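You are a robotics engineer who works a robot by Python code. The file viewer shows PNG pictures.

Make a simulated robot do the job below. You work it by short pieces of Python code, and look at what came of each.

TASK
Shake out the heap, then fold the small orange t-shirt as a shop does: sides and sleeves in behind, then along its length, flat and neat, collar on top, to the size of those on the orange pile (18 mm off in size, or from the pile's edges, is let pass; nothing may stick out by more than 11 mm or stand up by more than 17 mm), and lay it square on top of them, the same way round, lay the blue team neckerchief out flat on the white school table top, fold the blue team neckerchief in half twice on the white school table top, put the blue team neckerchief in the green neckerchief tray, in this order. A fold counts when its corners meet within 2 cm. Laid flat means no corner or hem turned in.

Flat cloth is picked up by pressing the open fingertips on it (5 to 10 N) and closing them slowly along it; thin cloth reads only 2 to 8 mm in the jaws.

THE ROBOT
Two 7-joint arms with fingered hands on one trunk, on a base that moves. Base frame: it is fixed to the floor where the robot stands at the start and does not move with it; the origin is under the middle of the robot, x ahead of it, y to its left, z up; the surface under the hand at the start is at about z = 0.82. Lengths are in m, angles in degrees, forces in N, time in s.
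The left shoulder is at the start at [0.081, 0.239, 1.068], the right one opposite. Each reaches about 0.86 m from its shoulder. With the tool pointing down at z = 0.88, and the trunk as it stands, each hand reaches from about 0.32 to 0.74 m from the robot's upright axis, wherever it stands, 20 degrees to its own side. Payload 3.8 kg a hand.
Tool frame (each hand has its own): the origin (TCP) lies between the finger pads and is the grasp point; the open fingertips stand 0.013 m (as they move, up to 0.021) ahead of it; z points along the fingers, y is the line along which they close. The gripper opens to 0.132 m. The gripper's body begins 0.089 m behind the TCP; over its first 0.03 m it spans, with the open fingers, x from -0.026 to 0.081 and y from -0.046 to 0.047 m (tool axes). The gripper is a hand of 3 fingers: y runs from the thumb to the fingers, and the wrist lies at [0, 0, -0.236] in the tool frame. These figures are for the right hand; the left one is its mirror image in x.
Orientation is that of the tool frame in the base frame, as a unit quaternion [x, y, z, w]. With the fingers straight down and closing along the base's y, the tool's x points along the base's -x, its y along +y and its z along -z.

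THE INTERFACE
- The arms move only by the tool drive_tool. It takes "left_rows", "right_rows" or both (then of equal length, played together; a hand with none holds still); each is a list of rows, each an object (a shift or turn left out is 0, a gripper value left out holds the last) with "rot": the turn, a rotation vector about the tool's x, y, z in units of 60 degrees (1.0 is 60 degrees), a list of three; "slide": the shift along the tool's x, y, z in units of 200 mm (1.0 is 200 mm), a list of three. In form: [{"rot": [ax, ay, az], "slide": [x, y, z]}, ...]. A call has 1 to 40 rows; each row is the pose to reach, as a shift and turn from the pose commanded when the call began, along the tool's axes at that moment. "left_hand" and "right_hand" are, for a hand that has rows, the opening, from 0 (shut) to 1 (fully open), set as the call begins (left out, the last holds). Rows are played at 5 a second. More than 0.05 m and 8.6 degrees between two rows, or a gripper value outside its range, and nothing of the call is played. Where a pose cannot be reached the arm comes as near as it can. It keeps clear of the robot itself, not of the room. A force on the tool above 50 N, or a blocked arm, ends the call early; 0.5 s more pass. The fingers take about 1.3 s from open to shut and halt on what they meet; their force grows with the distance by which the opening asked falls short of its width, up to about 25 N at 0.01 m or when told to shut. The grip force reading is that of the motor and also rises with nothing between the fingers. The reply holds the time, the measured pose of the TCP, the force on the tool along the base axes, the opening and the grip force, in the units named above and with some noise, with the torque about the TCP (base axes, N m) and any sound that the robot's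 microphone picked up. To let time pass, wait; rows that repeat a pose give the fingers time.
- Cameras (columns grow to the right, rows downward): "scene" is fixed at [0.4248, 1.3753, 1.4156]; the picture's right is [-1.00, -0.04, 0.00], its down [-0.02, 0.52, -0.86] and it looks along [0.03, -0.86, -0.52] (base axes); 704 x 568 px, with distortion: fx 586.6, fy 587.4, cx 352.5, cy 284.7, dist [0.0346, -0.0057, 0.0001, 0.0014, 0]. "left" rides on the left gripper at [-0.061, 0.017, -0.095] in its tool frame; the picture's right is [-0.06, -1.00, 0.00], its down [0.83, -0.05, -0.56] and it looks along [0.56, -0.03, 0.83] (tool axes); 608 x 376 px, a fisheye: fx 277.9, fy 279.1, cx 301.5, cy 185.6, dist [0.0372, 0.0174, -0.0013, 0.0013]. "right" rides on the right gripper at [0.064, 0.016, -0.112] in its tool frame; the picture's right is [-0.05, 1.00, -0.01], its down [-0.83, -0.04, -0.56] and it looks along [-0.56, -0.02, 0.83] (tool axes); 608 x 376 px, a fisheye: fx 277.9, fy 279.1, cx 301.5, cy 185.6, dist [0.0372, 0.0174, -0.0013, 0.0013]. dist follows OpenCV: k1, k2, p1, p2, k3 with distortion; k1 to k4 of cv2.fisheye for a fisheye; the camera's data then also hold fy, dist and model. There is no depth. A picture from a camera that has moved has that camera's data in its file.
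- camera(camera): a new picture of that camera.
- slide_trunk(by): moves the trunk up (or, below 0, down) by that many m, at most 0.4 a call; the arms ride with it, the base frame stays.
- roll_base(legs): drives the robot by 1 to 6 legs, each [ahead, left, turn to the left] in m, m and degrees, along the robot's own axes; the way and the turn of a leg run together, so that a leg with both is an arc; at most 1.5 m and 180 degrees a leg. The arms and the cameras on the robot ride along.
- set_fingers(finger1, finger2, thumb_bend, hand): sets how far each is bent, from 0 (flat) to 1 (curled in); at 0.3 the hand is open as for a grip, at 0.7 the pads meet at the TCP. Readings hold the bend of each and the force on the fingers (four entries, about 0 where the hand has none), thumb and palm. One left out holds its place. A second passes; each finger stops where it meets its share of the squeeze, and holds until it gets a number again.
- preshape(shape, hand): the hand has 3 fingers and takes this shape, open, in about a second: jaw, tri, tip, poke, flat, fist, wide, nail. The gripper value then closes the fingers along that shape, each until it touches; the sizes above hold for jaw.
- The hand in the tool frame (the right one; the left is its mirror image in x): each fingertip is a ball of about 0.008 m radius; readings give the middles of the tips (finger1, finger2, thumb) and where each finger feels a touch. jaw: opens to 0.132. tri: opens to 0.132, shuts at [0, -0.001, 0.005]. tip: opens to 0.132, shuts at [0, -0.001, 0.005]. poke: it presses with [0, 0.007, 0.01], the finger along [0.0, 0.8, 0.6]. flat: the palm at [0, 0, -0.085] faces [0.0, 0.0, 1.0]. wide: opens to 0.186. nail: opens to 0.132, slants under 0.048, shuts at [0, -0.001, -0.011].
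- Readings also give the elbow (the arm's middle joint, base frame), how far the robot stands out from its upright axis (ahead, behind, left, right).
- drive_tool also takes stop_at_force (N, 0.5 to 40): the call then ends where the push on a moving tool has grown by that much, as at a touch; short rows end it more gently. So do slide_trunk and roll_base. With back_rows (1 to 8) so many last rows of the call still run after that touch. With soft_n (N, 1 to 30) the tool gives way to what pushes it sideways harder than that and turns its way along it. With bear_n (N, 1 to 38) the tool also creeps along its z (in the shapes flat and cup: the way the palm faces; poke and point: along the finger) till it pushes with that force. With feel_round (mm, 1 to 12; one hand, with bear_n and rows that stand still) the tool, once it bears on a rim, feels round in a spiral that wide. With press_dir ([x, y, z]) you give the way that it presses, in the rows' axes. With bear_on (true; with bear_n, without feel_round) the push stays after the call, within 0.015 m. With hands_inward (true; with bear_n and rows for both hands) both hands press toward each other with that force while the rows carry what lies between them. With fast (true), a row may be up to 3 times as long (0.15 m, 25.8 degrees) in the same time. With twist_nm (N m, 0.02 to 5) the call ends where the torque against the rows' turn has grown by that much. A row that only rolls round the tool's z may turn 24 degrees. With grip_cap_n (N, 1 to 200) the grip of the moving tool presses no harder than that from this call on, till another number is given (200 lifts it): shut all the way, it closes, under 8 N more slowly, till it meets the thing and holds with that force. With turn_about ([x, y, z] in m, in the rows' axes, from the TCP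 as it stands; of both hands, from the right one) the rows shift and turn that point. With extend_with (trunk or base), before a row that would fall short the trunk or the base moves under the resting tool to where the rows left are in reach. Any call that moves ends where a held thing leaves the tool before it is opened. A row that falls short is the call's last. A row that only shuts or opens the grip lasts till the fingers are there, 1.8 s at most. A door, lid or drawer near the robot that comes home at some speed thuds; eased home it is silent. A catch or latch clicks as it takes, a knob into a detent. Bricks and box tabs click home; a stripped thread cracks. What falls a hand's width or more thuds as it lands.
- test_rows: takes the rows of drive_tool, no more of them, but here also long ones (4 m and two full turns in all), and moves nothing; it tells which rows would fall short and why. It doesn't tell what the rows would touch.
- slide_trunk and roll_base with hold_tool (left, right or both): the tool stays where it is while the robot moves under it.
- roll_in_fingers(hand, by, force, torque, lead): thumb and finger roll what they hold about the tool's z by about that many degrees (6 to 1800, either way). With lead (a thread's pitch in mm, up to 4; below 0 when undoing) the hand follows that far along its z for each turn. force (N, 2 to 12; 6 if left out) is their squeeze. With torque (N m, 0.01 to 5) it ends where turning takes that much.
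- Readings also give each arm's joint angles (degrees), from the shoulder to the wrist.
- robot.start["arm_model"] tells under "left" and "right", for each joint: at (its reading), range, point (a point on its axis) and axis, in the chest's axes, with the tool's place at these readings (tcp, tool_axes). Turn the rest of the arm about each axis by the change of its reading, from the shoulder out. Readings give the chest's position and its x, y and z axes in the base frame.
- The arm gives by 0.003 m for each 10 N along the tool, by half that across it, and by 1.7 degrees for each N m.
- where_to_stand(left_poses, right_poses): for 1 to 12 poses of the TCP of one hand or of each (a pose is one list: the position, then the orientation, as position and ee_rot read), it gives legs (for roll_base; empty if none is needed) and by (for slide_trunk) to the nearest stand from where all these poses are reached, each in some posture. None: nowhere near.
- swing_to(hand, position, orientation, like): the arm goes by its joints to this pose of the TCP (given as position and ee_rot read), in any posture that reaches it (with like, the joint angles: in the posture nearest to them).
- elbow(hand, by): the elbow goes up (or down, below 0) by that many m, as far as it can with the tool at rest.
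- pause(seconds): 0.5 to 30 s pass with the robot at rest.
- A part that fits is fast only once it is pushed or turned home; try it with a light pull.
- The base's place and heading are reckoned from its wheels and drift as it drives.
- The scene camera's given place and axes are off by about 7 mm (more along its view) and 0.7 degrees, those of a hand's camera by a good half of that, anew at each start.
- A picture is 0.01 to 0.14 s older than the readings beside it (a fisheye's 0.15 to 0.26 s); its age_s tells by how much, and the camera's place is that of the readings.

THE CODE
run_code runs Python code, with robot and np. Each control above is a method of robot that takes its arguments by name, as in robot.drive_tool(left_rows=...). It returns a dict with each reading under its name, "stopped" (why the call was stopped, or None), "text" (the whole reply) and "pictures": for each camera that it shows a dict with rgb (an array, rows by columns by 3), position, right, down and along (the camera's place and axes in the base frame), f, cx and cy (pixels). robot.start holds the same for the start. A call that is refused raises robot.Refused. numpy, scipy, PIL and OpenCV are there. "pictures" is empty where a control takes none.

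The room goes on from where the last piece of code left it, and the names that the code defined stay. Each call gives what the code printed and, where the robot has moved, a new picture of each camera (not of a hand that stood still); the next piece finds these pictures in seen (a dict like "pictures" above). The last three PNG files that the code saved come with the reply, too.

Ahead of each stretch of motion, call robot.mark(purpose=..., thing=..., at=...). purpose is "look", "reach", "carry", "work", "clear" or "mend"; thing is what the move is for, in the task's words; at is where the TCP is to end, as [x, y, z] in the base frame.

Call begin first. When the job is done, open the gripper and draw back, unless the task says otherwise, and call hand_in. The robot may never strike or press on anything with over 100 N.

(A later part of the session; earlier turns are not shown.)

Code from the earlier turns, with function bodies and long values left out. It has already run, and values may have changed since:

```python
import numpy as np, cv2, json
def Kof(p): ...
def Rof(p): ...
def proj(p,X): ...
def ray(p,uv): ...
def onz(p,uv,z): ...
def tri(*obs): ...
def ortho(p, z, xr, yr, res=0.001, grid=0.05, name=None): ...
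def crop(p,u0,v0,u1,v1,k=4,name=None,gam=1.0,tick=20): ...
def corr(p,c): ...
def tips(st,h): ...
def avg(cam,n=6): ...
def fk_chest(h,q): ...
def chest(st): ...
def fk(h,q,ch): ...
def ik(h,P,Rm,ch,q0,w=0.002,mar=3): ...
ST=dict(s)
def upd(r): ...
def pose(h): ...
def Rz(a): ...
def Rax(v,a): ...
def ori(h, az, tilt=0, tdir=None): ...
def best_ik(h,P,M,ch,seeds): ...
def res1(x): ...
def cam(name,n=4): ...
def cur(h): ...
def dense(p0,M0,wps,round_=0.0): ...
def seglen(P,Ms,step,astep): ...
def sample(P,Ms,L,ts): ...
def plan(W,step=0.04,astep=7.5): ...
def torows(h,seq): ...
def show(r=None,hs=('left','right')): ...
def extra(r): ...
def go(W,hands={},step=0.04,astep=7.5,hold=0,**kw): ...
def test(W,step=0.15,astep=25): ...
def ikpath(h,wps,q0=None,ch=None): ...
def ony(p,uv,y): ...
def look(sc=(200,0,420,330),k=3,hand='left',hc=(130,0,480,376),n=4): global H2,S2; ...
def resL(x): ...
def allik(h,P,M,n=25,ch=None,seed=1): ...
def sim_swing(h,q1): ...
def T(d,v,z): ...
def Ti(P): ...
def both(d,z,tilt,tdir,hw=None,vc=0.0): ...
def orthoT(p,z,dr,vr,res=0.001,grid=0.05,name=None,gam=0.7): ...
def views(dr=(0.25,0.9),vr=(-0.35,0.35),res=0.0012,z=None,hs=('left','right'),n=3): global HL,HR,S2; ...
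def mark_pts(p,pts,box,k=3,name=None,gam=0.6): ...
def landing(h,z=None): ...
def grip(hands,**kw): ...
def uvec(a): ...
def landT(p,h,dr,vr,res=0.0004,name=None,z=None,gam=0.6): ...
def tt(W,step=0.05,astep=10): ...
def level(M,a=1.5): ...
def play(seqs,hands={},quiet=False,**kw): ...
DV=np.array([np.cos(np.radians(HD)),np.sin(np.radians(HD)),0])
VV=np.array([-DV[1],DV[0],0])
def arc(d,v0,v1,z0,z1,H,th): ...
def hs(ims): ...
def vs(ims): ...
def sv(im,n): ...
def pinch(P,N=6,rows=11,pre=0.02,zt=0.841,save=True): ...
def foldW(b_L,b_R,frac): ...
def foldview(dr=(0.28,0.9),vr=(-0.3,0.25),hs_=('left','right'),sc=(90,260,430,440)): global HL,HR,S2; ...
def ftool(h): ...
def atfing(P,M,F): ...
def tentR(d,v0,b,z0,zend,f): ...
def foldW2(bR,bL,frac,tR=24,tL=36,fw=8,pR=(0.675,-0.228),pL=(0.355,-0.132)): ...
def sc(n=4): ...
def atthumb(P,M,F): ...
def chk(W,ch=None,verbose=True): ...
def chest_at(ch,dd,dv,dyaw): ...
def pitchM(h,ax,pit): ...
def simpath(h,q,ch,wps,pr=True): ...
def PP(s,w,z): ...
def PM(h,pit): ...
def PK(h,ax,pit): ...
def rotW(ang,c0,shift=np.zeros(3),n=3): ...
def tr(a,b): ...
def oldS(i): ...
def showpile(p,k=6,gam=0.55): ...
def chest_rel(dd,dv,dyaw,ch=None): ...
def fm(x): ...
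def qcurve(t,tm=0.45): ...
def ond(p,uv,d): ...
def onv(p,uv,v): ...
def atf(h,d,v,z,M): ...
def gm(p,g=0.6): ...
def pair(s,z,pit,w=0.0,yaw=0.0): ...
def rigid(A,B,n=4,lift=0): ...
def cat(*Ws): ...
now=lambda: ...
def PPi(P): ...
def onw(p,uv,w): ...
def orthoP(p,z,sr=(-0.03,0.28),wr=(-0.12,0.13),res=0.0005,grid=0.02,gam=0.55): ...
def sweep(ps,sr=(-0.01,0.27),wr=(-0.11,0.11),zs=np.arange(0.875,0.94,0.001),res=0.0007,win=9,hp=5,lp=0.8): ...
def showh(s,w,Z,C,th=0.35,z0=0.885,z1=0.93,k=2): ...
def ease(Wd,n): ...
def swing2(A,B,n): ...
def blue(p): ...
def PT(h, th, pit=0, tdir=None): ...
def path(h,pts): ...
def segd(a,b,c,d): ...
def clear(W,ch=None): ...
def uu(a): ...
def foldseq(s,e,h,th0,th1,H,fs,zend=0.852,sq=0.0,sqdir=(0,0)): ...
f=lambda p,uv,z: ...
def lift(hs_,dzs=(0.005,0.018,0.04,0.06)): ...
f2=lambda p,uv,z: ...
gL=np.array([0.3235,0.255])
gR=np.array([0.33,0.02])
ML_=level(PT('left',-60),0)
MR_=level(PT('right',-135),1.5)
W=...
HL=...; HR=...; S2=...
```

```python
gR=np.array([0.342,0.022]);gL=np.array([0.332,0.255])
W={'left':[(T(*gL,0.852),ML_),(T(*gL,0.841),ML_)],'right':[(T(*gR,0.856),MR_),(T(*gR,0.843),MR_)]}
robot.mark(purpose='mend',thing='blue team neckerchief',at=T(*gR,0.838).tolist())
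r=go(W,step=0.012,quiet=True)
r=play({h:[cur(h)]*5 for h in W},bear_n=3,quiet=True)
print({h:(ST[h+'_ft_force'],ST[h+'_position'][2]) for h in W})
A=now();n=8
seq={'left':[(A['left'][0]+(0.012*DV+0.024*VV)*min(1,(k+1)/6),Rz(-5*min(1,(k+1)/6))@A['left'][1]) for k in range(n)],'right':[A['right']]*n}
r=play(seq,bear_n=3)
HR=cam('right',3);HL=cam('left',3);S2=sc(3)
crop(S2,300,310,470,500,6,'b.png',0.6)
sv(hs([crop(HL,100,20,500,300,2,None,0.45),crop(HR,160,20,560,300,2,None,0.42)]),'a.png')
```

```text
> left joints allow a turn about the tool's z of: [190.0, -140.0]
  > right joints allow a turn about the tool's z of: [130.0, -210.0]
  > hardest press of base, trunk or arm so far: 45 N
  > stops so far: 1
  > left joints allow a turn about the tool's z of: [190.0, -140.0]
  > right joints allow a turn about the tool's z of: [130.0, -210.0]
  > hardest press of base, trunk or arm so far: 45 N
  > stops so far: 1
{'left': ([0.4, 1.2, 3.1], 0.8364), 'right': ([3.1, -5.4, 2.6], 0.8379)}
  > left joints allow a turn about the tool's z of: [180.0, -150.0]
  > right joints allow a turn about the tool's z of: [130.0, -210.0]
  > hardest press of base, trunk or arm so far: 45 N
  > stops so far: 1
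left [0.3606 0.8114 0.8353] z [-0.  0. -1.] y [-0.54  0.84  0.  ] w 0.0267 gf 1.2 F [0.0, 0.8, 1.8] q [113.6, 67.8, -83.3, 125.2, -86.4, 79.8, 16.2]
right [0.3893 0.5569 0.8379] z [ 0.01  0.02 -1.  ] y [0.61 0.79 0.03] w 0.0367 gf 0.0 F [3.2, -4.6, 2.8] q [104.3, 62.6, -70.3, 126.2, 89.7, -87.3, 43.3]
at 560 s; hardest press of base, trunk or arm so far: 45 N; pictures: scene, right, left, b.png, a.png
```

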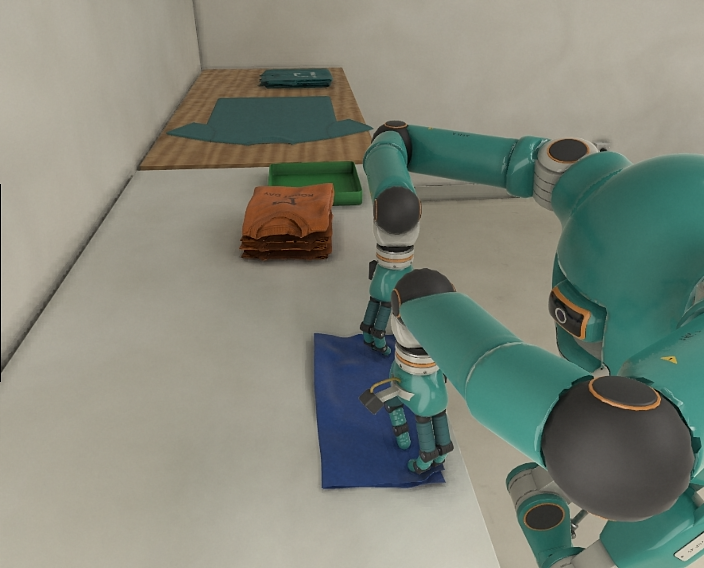

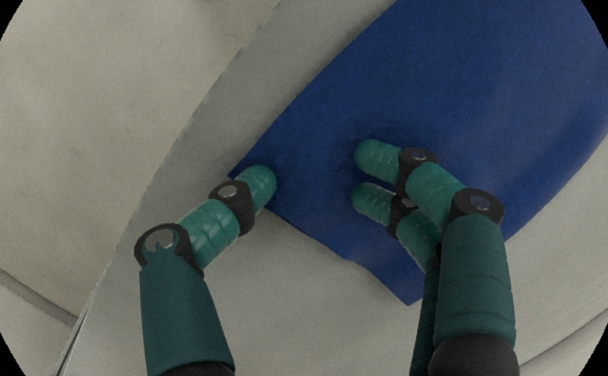

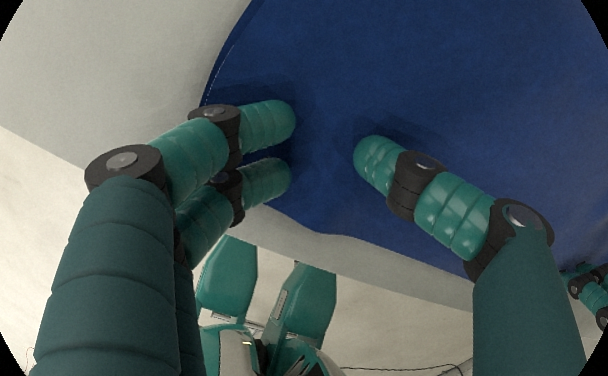

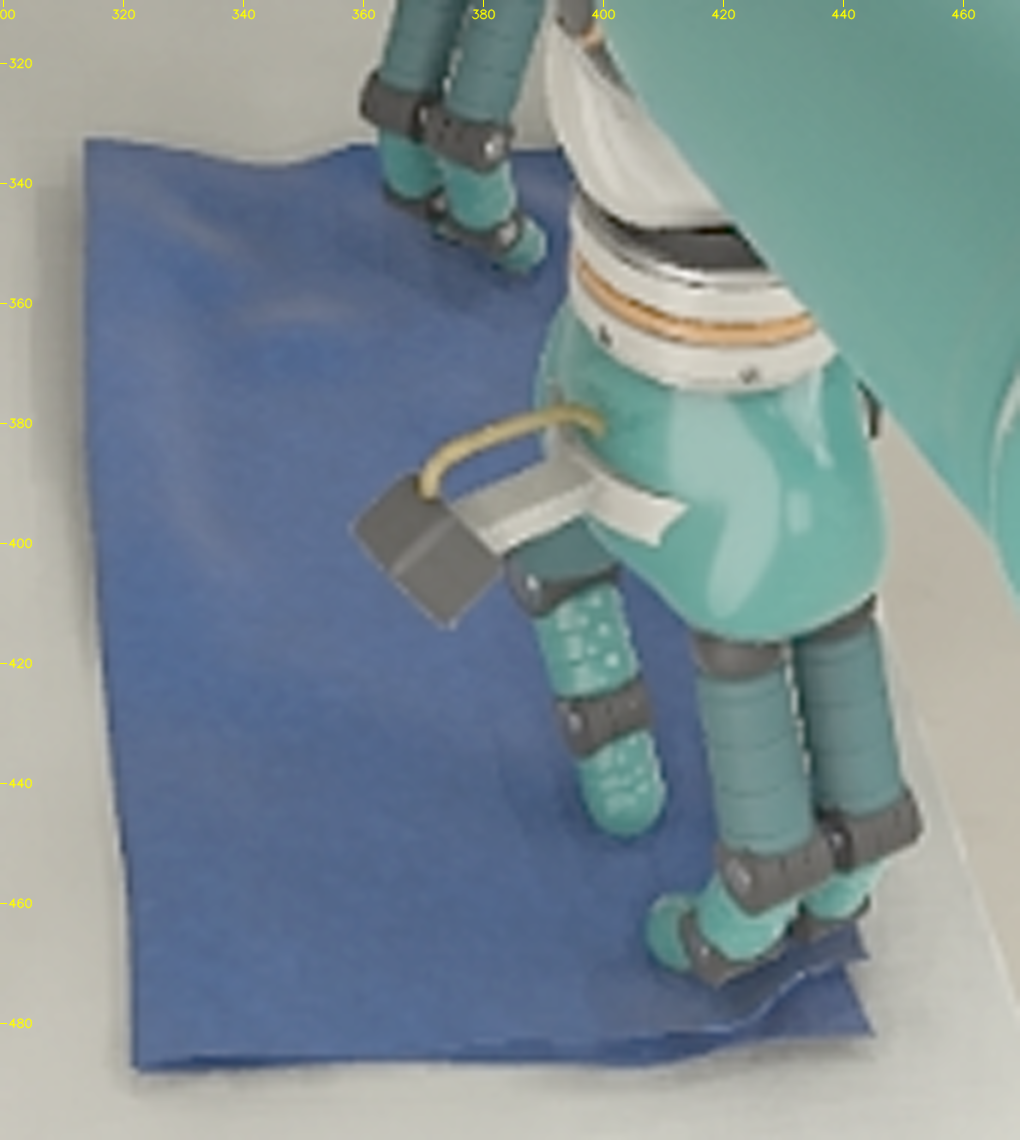

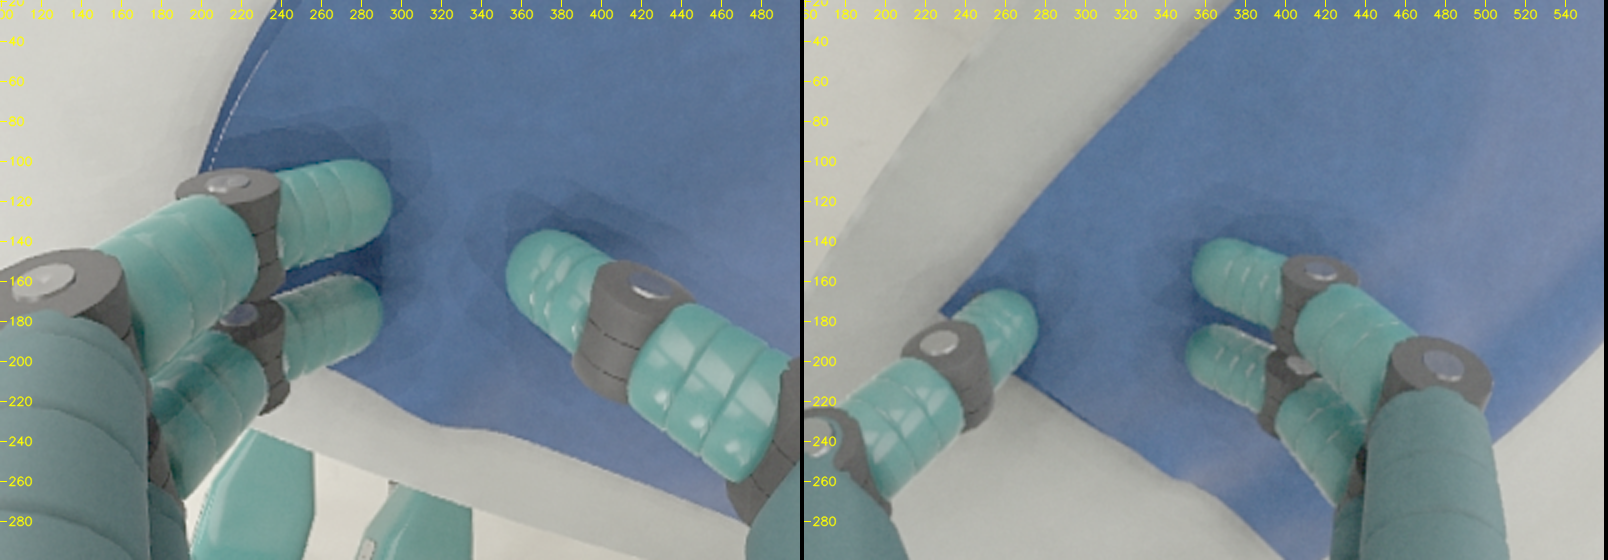

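```python
robot.mark(purpose='clear',thing='blue team neckerchief',at=T(0.36,0.24,0.89).tolist())
r=lift(['left'],(0.005,0.018,0.04))
r=go({'left':[(T(0.37,0.24,0.895),PT('left',-55))]},{'left':0.036},quiet=True)
HR=cam('right',3);HL=cam('left',3);S2=sc(4)
sv(hs([crop(S2,390,440,460,500,10,None,0.5,10),crop(HL,100,60,240,180,5,None,0.42,10)]),'a.png')
```

```text
> left joints allow a turn about the tool's z of: [180.0, -160.0]
  > hardest press of base, trunk or arm so far: 45 N
  > stops so far: 1
  > left joints allow a turn about the tool's z of: [190.0, -150.0]
  > hardest press of base, trunk or arm so far: 45 N
  > stops so far: 1
at 562 s; hardest press of base, trunk or arm so far: 45 N; pictures: scene, left, a.png
```

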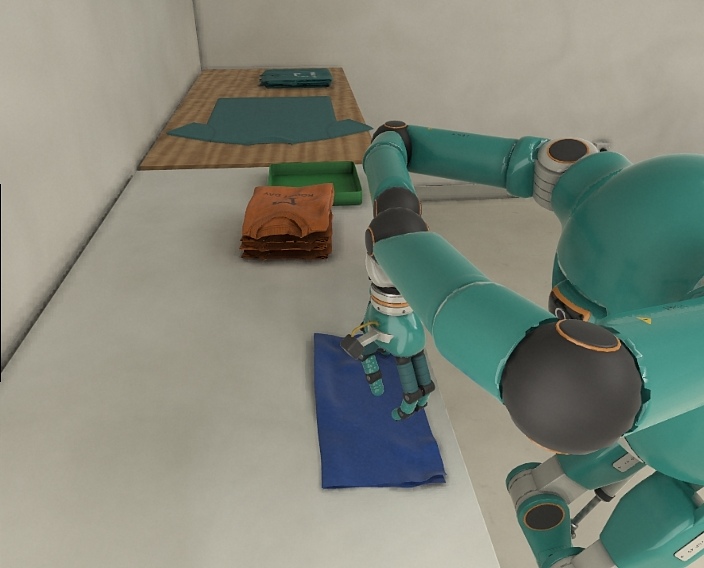

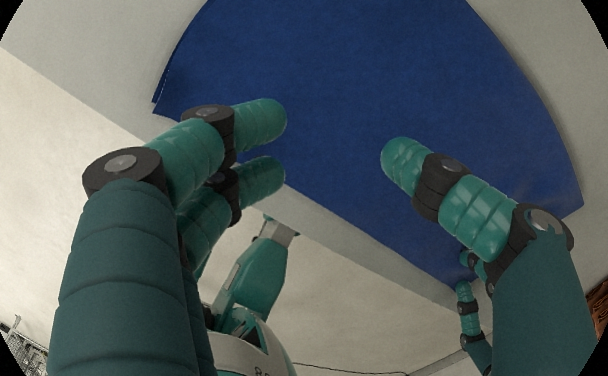

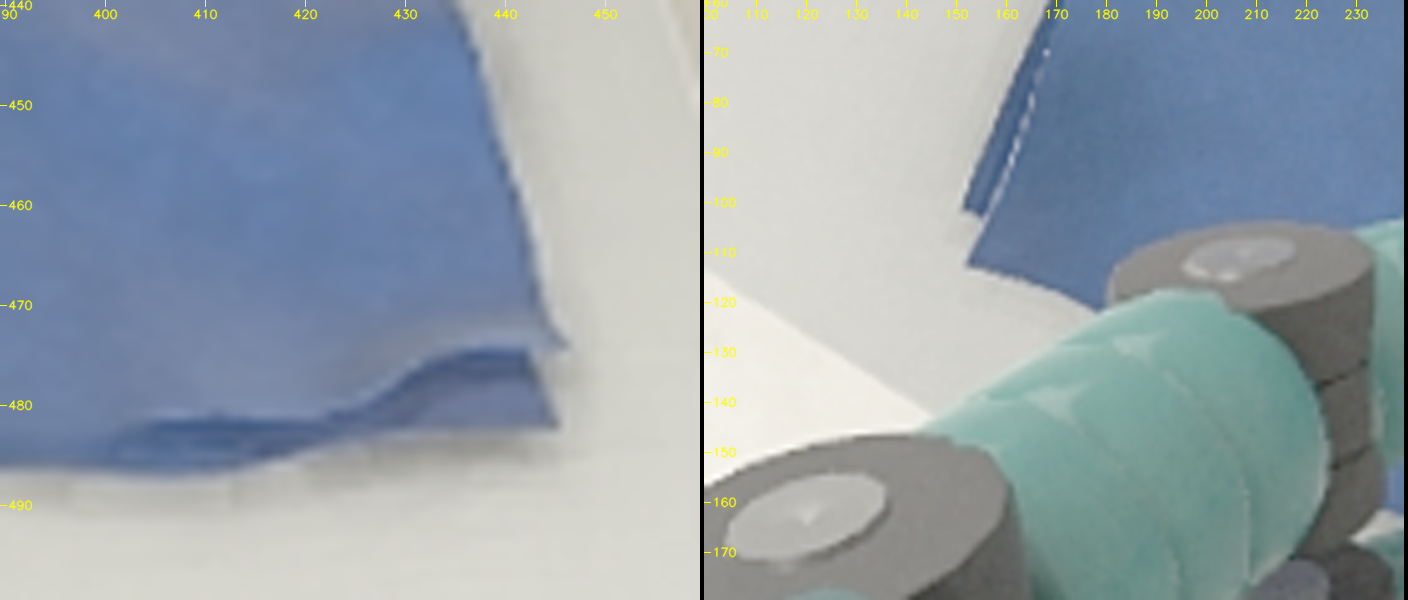

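```python
U,e=tri((S2,(446.3,474.5)),(HL,(152,112.5)));Lo,e2=tri((S2,(445.3,482.5)),(HL,(151,101.5)))
print(Ti(U),e,Ti(Lo),e2,np.linalg.norm(U-Lo))
print('fold ends',f2(S2,(322,488),0.826),f2(S2,(313.5,333),0.828),f2(HL,(584,204),0.827),f2(HR,(408,306),0.827))
sv(hs([crop(HR,200,120,460,330,4,None,0.4,10)]),'a.png')
orthoT(S2,0.827,(0.27,0.51),(-0.06,0.35),0.0004,0.02,'b.png',gam=0.6)
print(ST['right_ft_force'])
```

```text
[0.3105 0.3208 0.8357] [0.002, 0.002] [0.3124 0.3266 0.8281] [0.0022, 0.0022] 0.00974992214595768
fold ends [0.471  0.3206] [ 0.4699 -0.0195] [ 0.475  -0.0237] [ 0.4936 -0.0136]
[3.6, -4.8, 2.6]
at 562 s; hardest press of base, trunk or arm so far: 45 N; pictures: a.png, b.png
```

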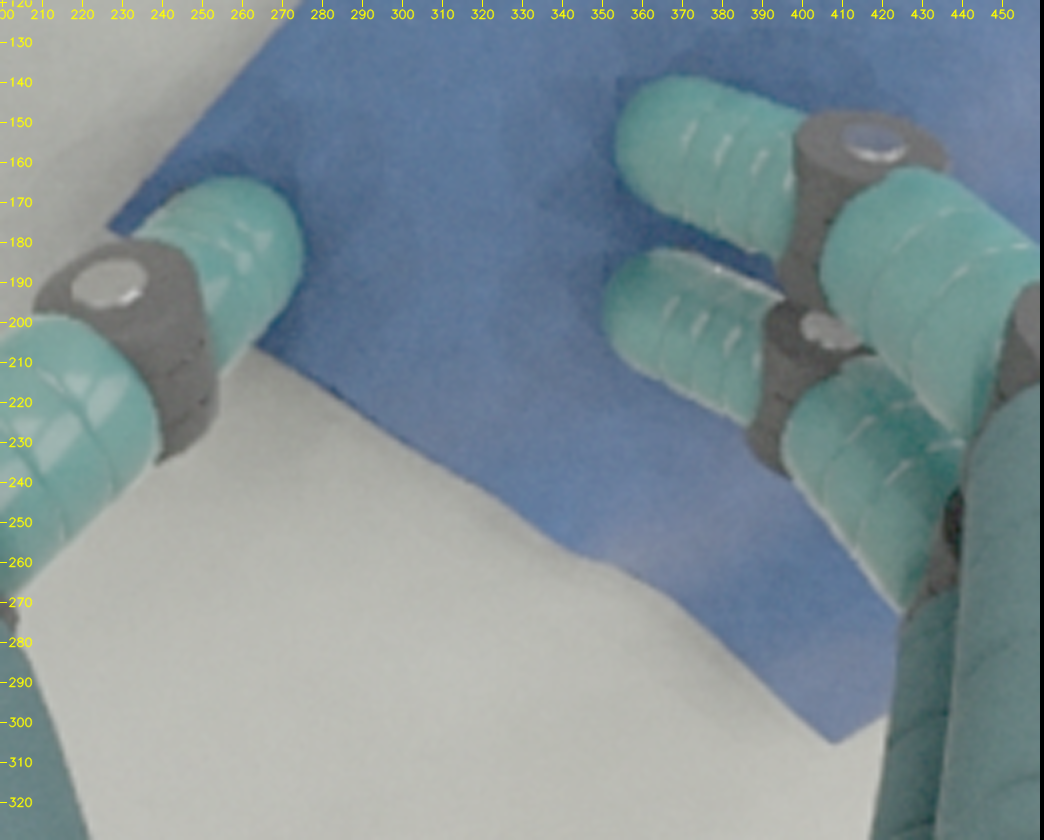

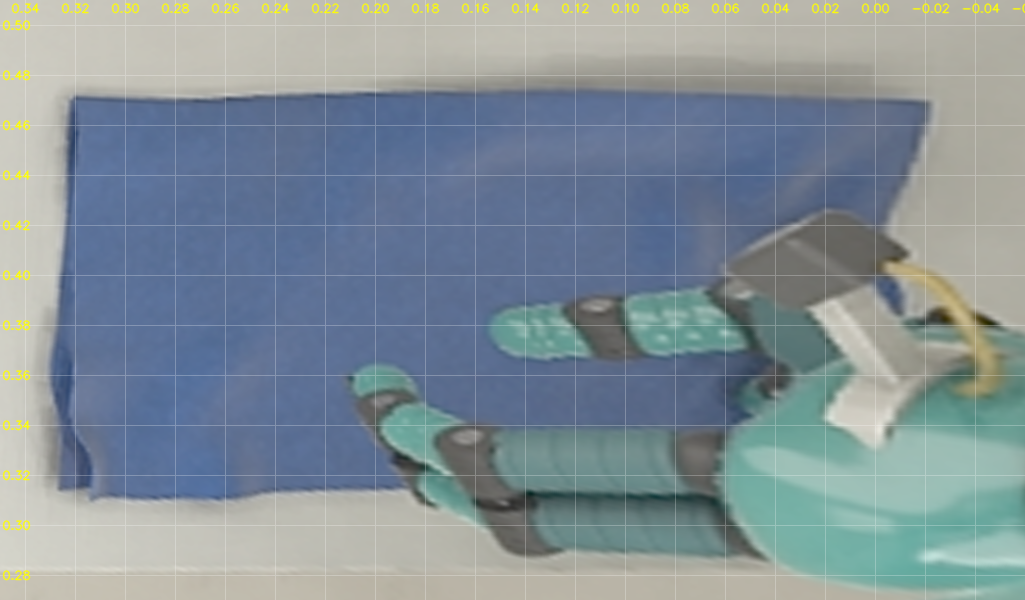

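```python
robot.mark(purpose='work',thing='blue team neckerchief',at=pose('right')[0].tolist())
r=play({'right':[pose('right')]*3},bear_n=7,quiet=True)
r=play({'right':[pose('right')]*11},{'right':0},bear_n=7,grip_cap_n=7)
HR=cam('right',3);HL=cam('left',3);S2=sc(2)
sv(hs([crop(HR,200,100,440,300,4,None,0.4,10),crop(HL,400,180,600,376,4,None,0.45,10)]),'a.png')
print(ST['right_fingertips'],ST['right_finger_force'])
```

```text
> right joints allow a turn about the tool's z of: [130.0, -210.0]
  > hardest press of base, trunk or arm so far: 45 N
  > stops so far: 1
  > right joints allow a turn about the tool's z of: [130.0, -210.0]
  > hardest press of base, trunk or arm so far: 45 N
  > stops so far: 1
right [0.3897 0.5572 0.8379] z [ 0.02  0.02 -1.  ] y [0.61 0.79 0.03] w 0.0 gf 6.6 F [3.1, -4.3, 8.4] q [104.3, 62.5, -70.3, 126.2, 89.6, -87.4, 43.3]
[[0.0122, 0.0028, 0.0063], [-0.012, 0.0027, 0.0057], [-0.0005, -0.0105, 0.0051]] 6.6
at 565 s; hardest press of base, trunk or arm so far: 45 N; pictures: scene, right, a.png
```

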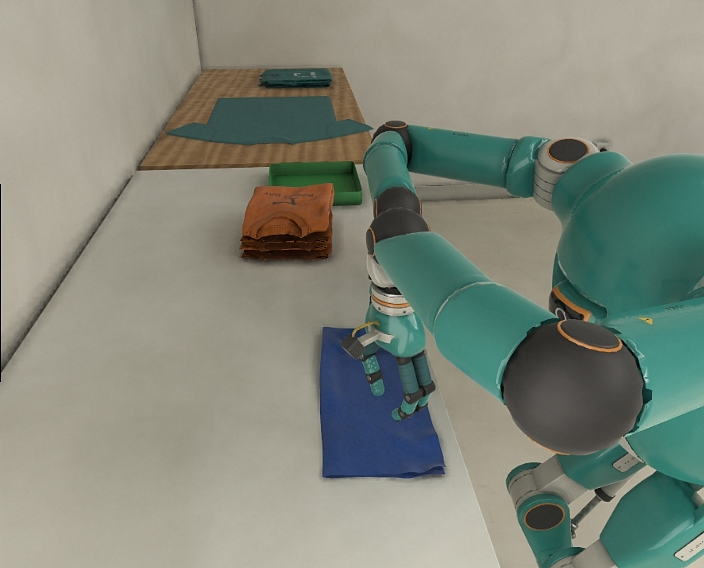

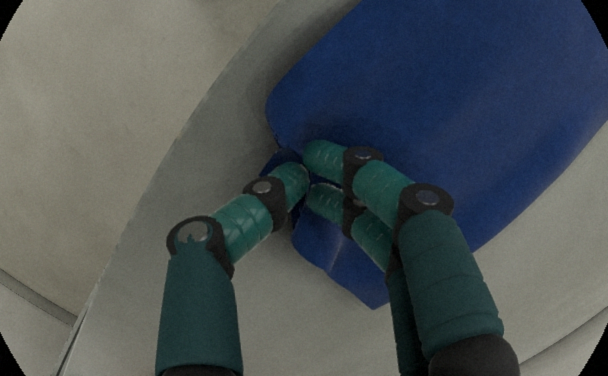

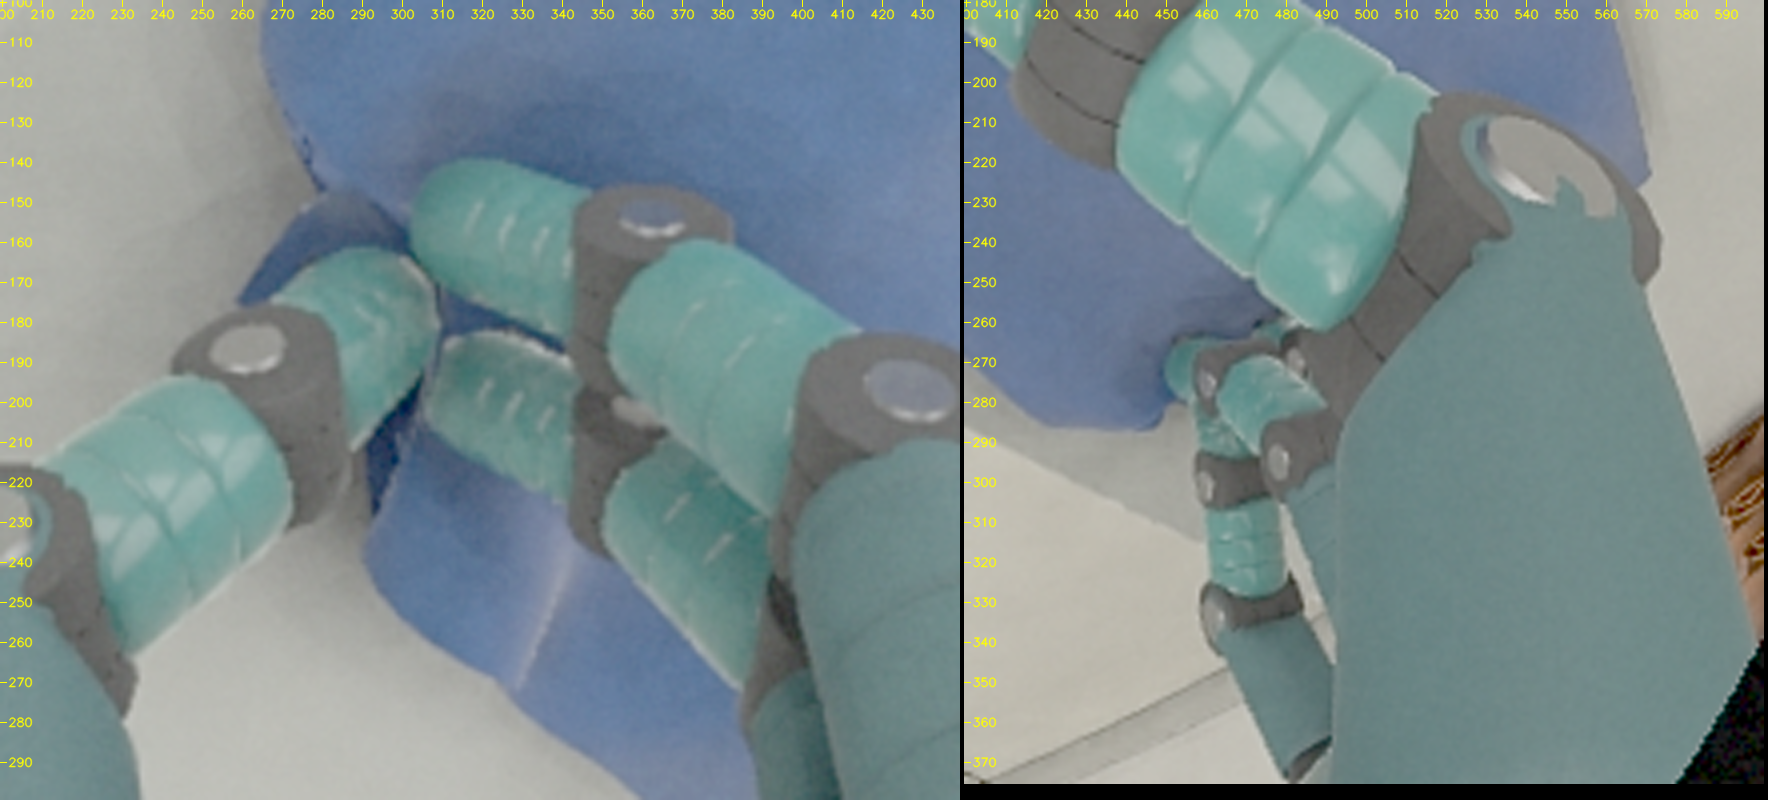

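```python
print('far right',f2(S2,(322.5,327),0.833),f2(HR,(374,310),0.833),'left end',f2(S2,(323,477),0.826),f2(S2,(444.5,473.5),0.827))
pR=T(0.344,0.026,0.853);MR_=PT('right',-115,25,90)
gL=np.array([0.436,0.008]);ML_=level(PT('left',-78))
W={'left':[(T(0.42,0.15,0.90),PT('left',-65)),(T(0.436,0.05,0.885),PT('left',-75)),(T(*gL,0.868),ML_)],'right':[(T(0.343,0.024,0.848),PT('right',-128,8,90)),(pR,MR_),(pR,MR_)]}
chk(W)
for o in clear(W)[-4:]: print(o)
def handpts(h,p,M,op):
    y=0.008+op/2;P=[]
    for x in (0.012,-0.012): P+=[([x,y,0.005],0.009),([x,y+0.019,-0.017],0.011),([x,y+0.035,-0.042],0.012),([x,0.04,-0.085],0.012)]
    P+=[([0,-y,0.005],0.009),([0,-y-0.019,-0.017],0.011),([0,-y-0.035,-0.042],0.012),([0,-0.04,-0.085],0.012)]
    P+=[([0,0.02,-0.11],0.028),([0,-0.02,-0.11],0.028),([0,0,-0.15],0.033),([0,0,-0.19],0.035),([0,0,-0.236],0.037),([0.063 if h=='right' else -0.063,0.016,-0.105],0.018)]
    return np.array([p+M@np.array(a) for a,_ in P]),np.array([r for _,r in P])
def hgap(L,R_,ol,orr):
    a,ra=handpts('left',*L,ol);b,rb=handpts('right',*R_,orr)
    D=np.linalg.norm(a[:,None]-b[None],axis=2)-ra[:,None]-rb[None];i=np.unravel_index(D.argmin(),D.shape);return round(D.min(),3),i
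print(hgap((T(*gL,0.837),ML_),(pR,MR_),0.036,0),hgap((T(*gL,0.868),ML_),(pR,MR_),0.036,0))
```

```text
far right [ 0.4534 -0.0294] [ 0.4646 -0.0293] left end [0.4689 0.3031] [0.3119 0.3126]
left ok margins [ 44.  39.  66.  34.  83.  27. 151.] q4max 110 |q6|min 87 elbow zmin 1.116 err 0.0 end [126.  16. -81.  65. -81.  88.  -4.]
right ok margins [ 67.  69.  78.  15.  67.  30. 133.] q4max 129 |q6|min 65 elbow zmin 1.074 err 0.0 end [ 91.  78. -60. 129.  97. -65.   8.]
(3, [0.43, 0.11], np.float64(0.169), 'ha', 'fo', np.float64(0.144))
(4, [0.43, 0.08], np.float64(0.161), 'ha', 'fo', np.float64(0.128))
(5, [0.44, 0.04], np.float64(0.147), 'ha', 'fo', np.float64(0.112))
(6, [0.44, 0.01], np.float64(0.121), 'ha', 'fo', np.float64(0.096))
(np.float64(0.021), (np.int64(12), np.int64(7))) (np.float64(0.023), (np.int64(2), np.int64(6)))
at 565 s; hardest press of base, trunk or arm so far: 45 N; pictures: scene
```

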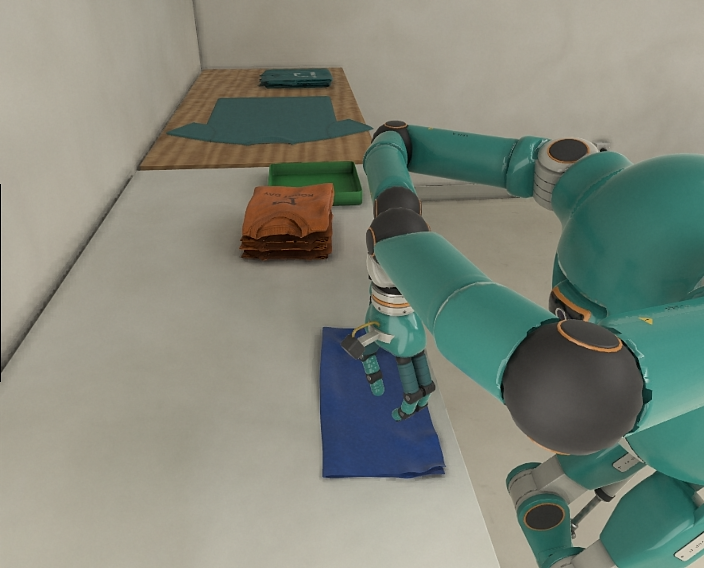

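```python
robot.mark(purpose='reach',thing='blue team neckerchief',at=T(*gL,0.837).tolist())
p0=pose('right')
W={'left':[(T(0.38,0.22,0.896),PT('left',-57)),(T(0.42,0.15,0.90),PT('left',-65)),(T(0.438,0.06,0.885),PT('left',-75)),(T(0.44,0.014,0.868),ML_)],
   'right':[(p0[0]+[0,0,0.002],p0[1]),(T(0.343,0.024,0.848),PT('right',-128,8,90)),(pR,MR_),(pR,MR_)]}
r=go(W,{'left':0.036,'right':0},step=0.025,astep=6,grip_cap_n=16)
HR=cam('right',3);HL=cam('left',3);S2=sc(2)
sv(hs([crop(HR,170,80,440,300,3,None,0.4,10),landT(HL,'left',(0.36,0.50),(-0.06,0.10),0.0002,z=0.828,gam=0.45)]),'a.png')
crop(S2,300,290,430,400,8,'b.png',0.55)
print(ST['right_fingertips'],ST['right_finger_force'],[np.round(proj(HL,t)) for t in tips(ST,'left')])
```

```text
> left joints allow a turn about the tool's z of: [160.0, -180.0]
  > right joints allow a turn about the tool's z of: [160.0, -180.0]
  > hardest press of base, trunk or arm so far: 45 N
  > stops so far: 1
left [0.4888 0.5597 0.8685] z [-0.01  0.02 -1.  ] y [-0.33  0.94  0.03] w 0.0372 gf 0.1 F [0.1, 0.8, -0.2] q [125.3, 16.8, -81.0, 65.1, -81.3, 88.5, -4.4]
right [0.3913 0.5593 0.8492] z [-0.05  0.42 -0.91] y [0.32 0.87 0.38] w 0.0 gf 16.3 F [3.2, -3.9, -1.4] q [90.5, 77.8, -60.2, 129.5, 96.4, -64.4, 8.0]
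[[0.0116, 0.0014, 0.005], [-0.0117, 0.0008, 0.0049], [0.0003, -0.0096, 0.0039]] 16.3 [array([[255., 113.]]), array([[260., 173.]]), array([[400., 155.]])]
at 568 s; hardest press of base, trunk or arm so far: 45 N; pictures: scene, right, left, a.png, b.png
```

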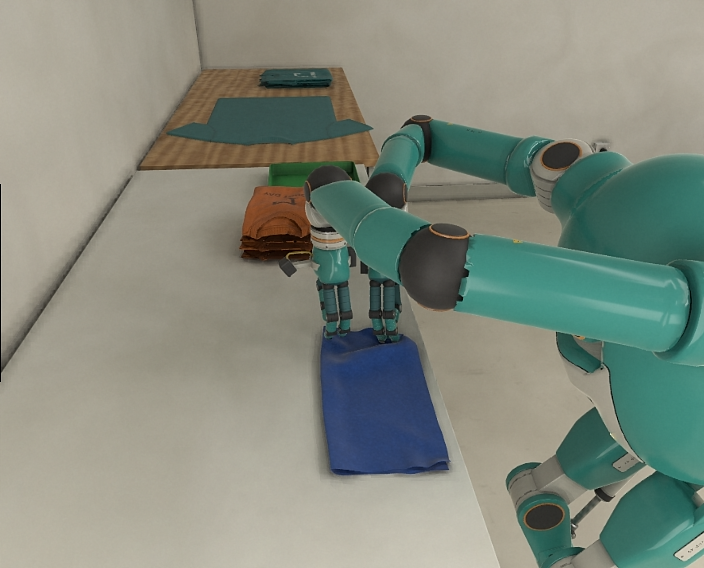

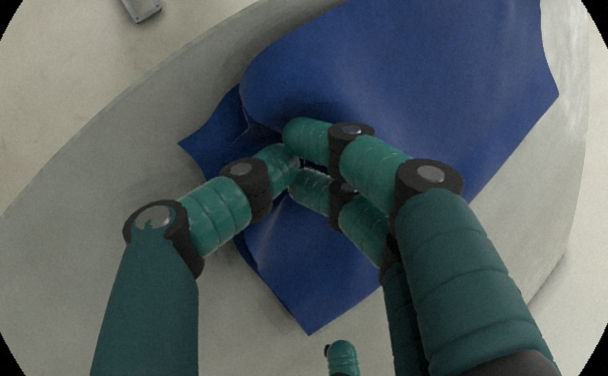

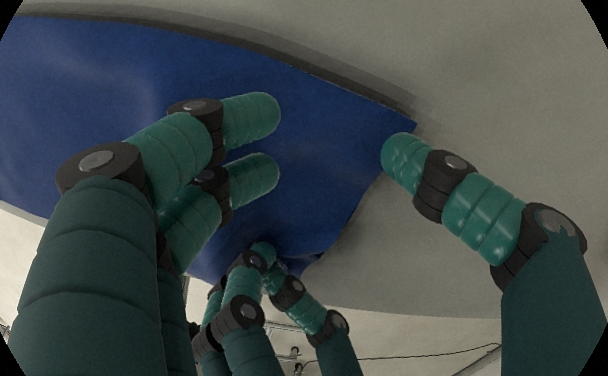

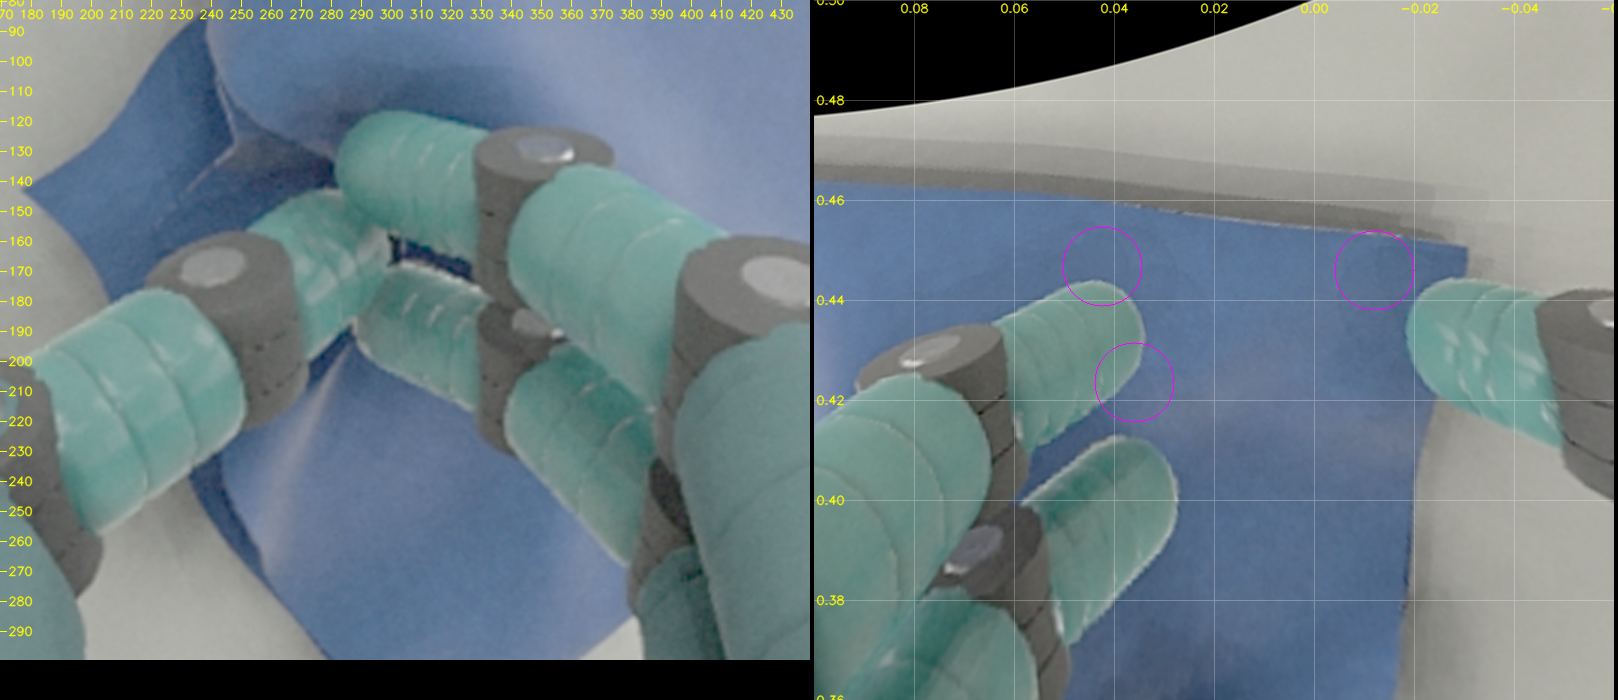

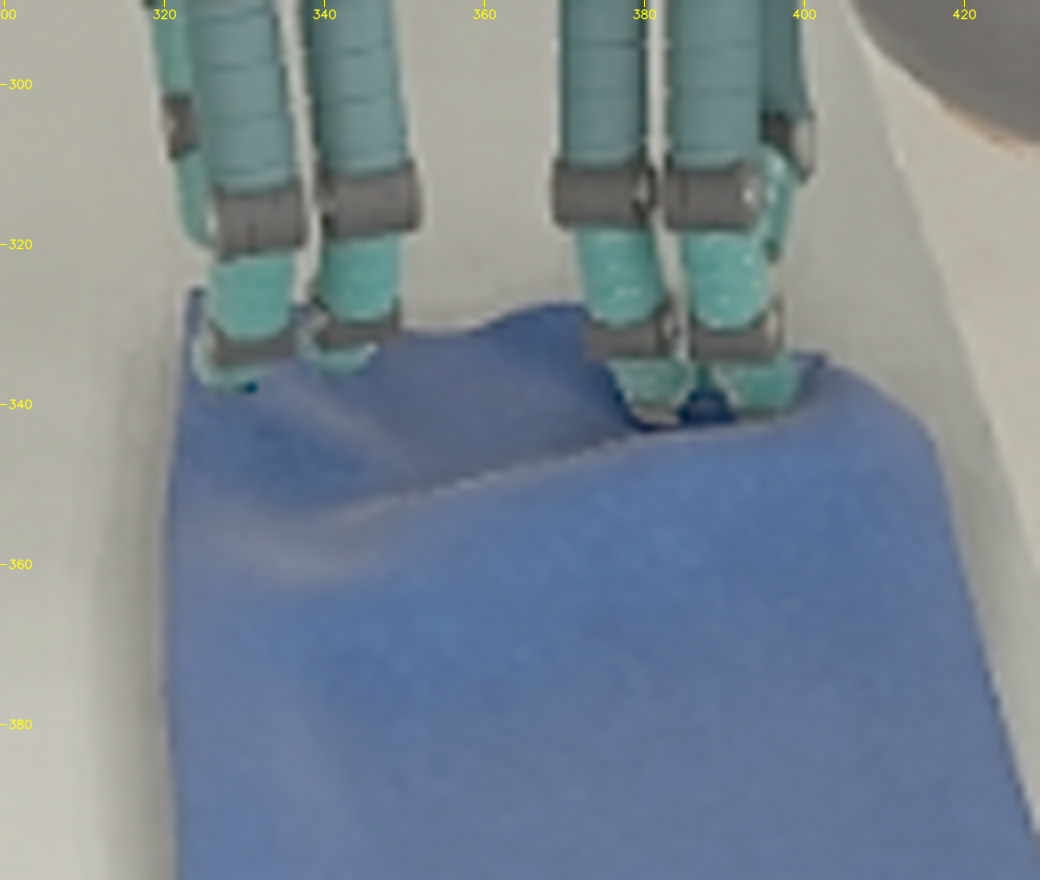

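```python
print('lower corner',f2(HR,(178,143),0.825))
robot.mark(purpose='mend',thing='blue team neckerchief',at=T(0.34,0.02,0.89).tolist())
pl,Ml=pose('left')
Mr=PT('right',-132,5,90)
W={'left':[(T(0.44,0.05,0.885),PT('left',-72)),(T(0.43,0.10,0.90),PT('left',-62))],'right':[(T(0.342,0.022,0.850),PT('right',-123,14,90)),(T(0.340,0.019,0.849),Mr)]}
r=go(W,quiet=True)
p=pose('right')[0]
r=play({'right':[(p+[0,0,dz],Mr) for dz in (0,0.001,0.004,0.012,0.028,0.042)]},{'right':0.05},grip_cap_n=200,quiet=True)
if r['stopped']: r=go({'right':[(p+[0,0,0.042],Mr)]},quiet=True)
HR=cam('right',3);HL=cam('left',3);S2=sc(2)
sv(hs([crop(HR,170,80,440,300,3,None,0.4,10),landT(HR,'right',(0.27,0.47),(-0.06,0.12),0.00025,z=0.827,gam=0.42)]),'a.png')
crop(S2,300,290,470,490,5,'b.png',0.55)
```

```text
lower corner [ 0.3134 -0.0076]
  > left joints allow a turn about the tool's z of: [180.0, -160.0]
  > right joints allow a turn about the tool's z of: [130.0, -210.0]
  > hardest press of base, trunk or arm so far: 45 N
  > stops so far: 1
  > right joints allow a turn about the tool's z of: [130.0, -210.0]
  > hardest press of base, trunk or arm so far: 45 N
  > stops so far: 1
at 571 s; hardest press of base, trunk or arm so far: 45 N; pictures: scene, right, left, a.png, b.png
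```

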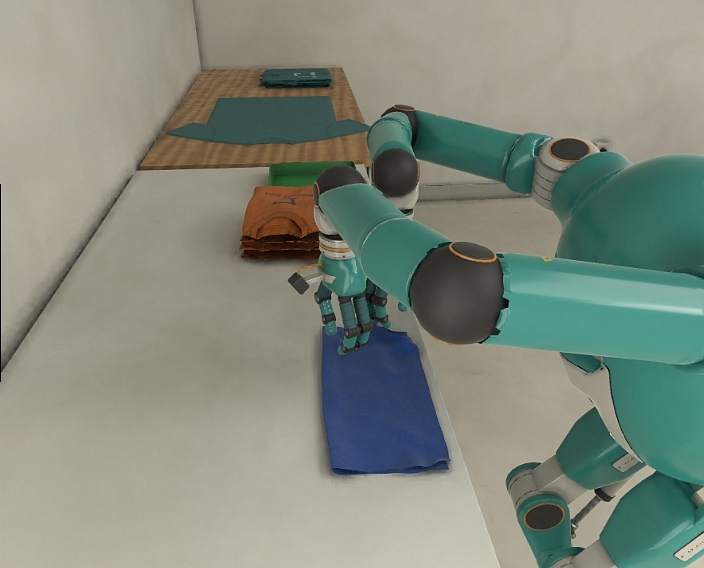

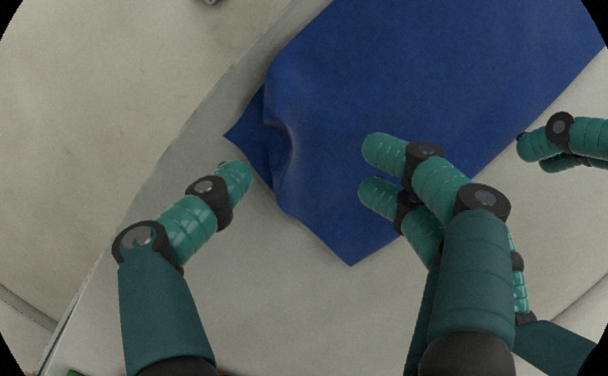

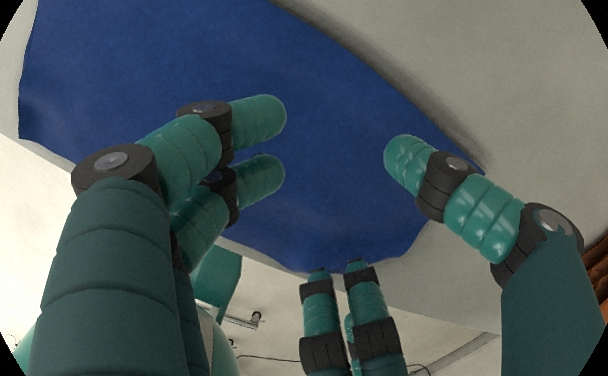

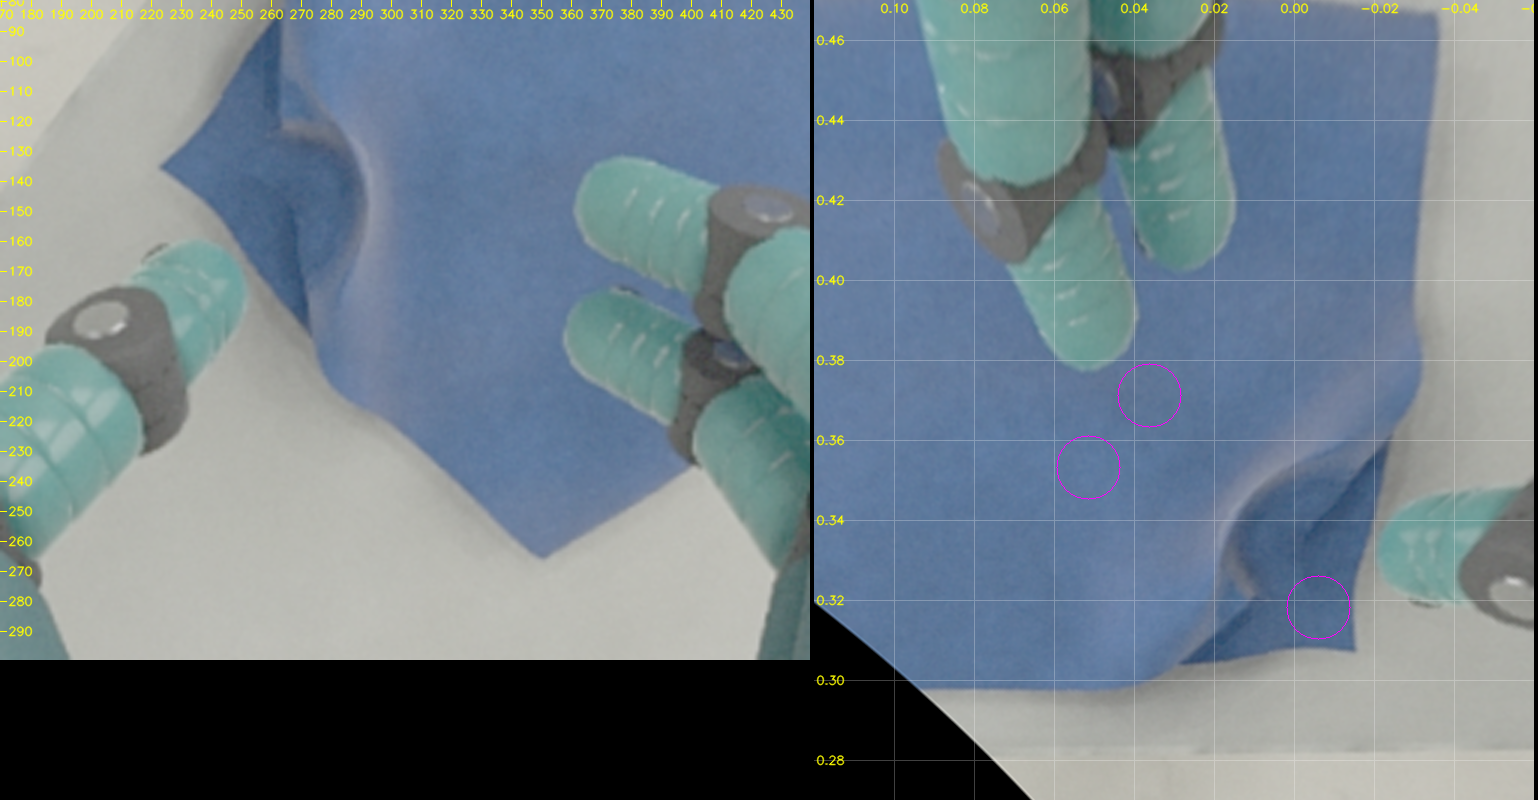

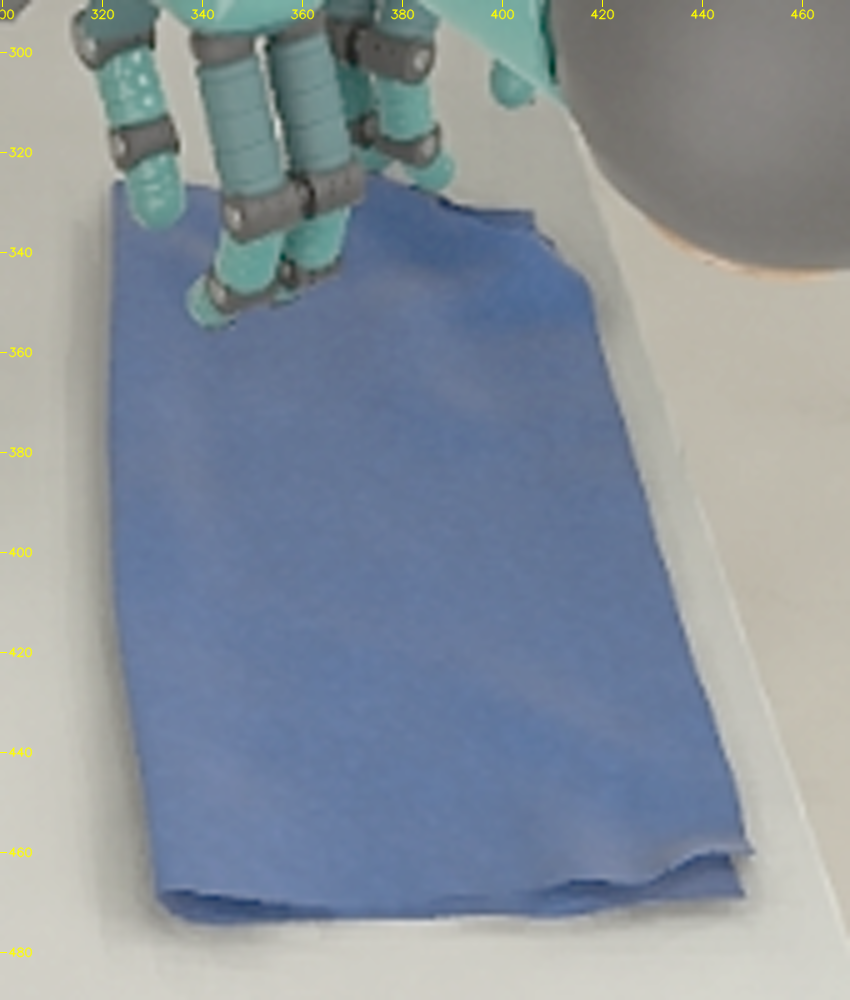

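```python
HR=cam('right',8)
im=HR['rgb'][100:220,210:320].astype(float).sum(2);im=np.clip((im-40)/110,0,1)
im=cv2.resize((im*255).astype(np.uint8),None,fx=8,fy=8,interpolation=cv2.INTER_CUBIC)
sv(hs([np.dstack([im]*3),crop(HR,210,100,320,220,8,None,0.4,10)]),'a.png')
print([np.round(proj(HR,t)) for t in tips(ST,'right')],Ti(HR['position']))
```

```text
[array([[371., 147.]]), array([[368., 191.]]), array([[230., 178.]])] [0.2925 0.0565 1.0005]
at 571 s; hardest press of base, trunk or arm so far: 45 N; pictures: a.png
```

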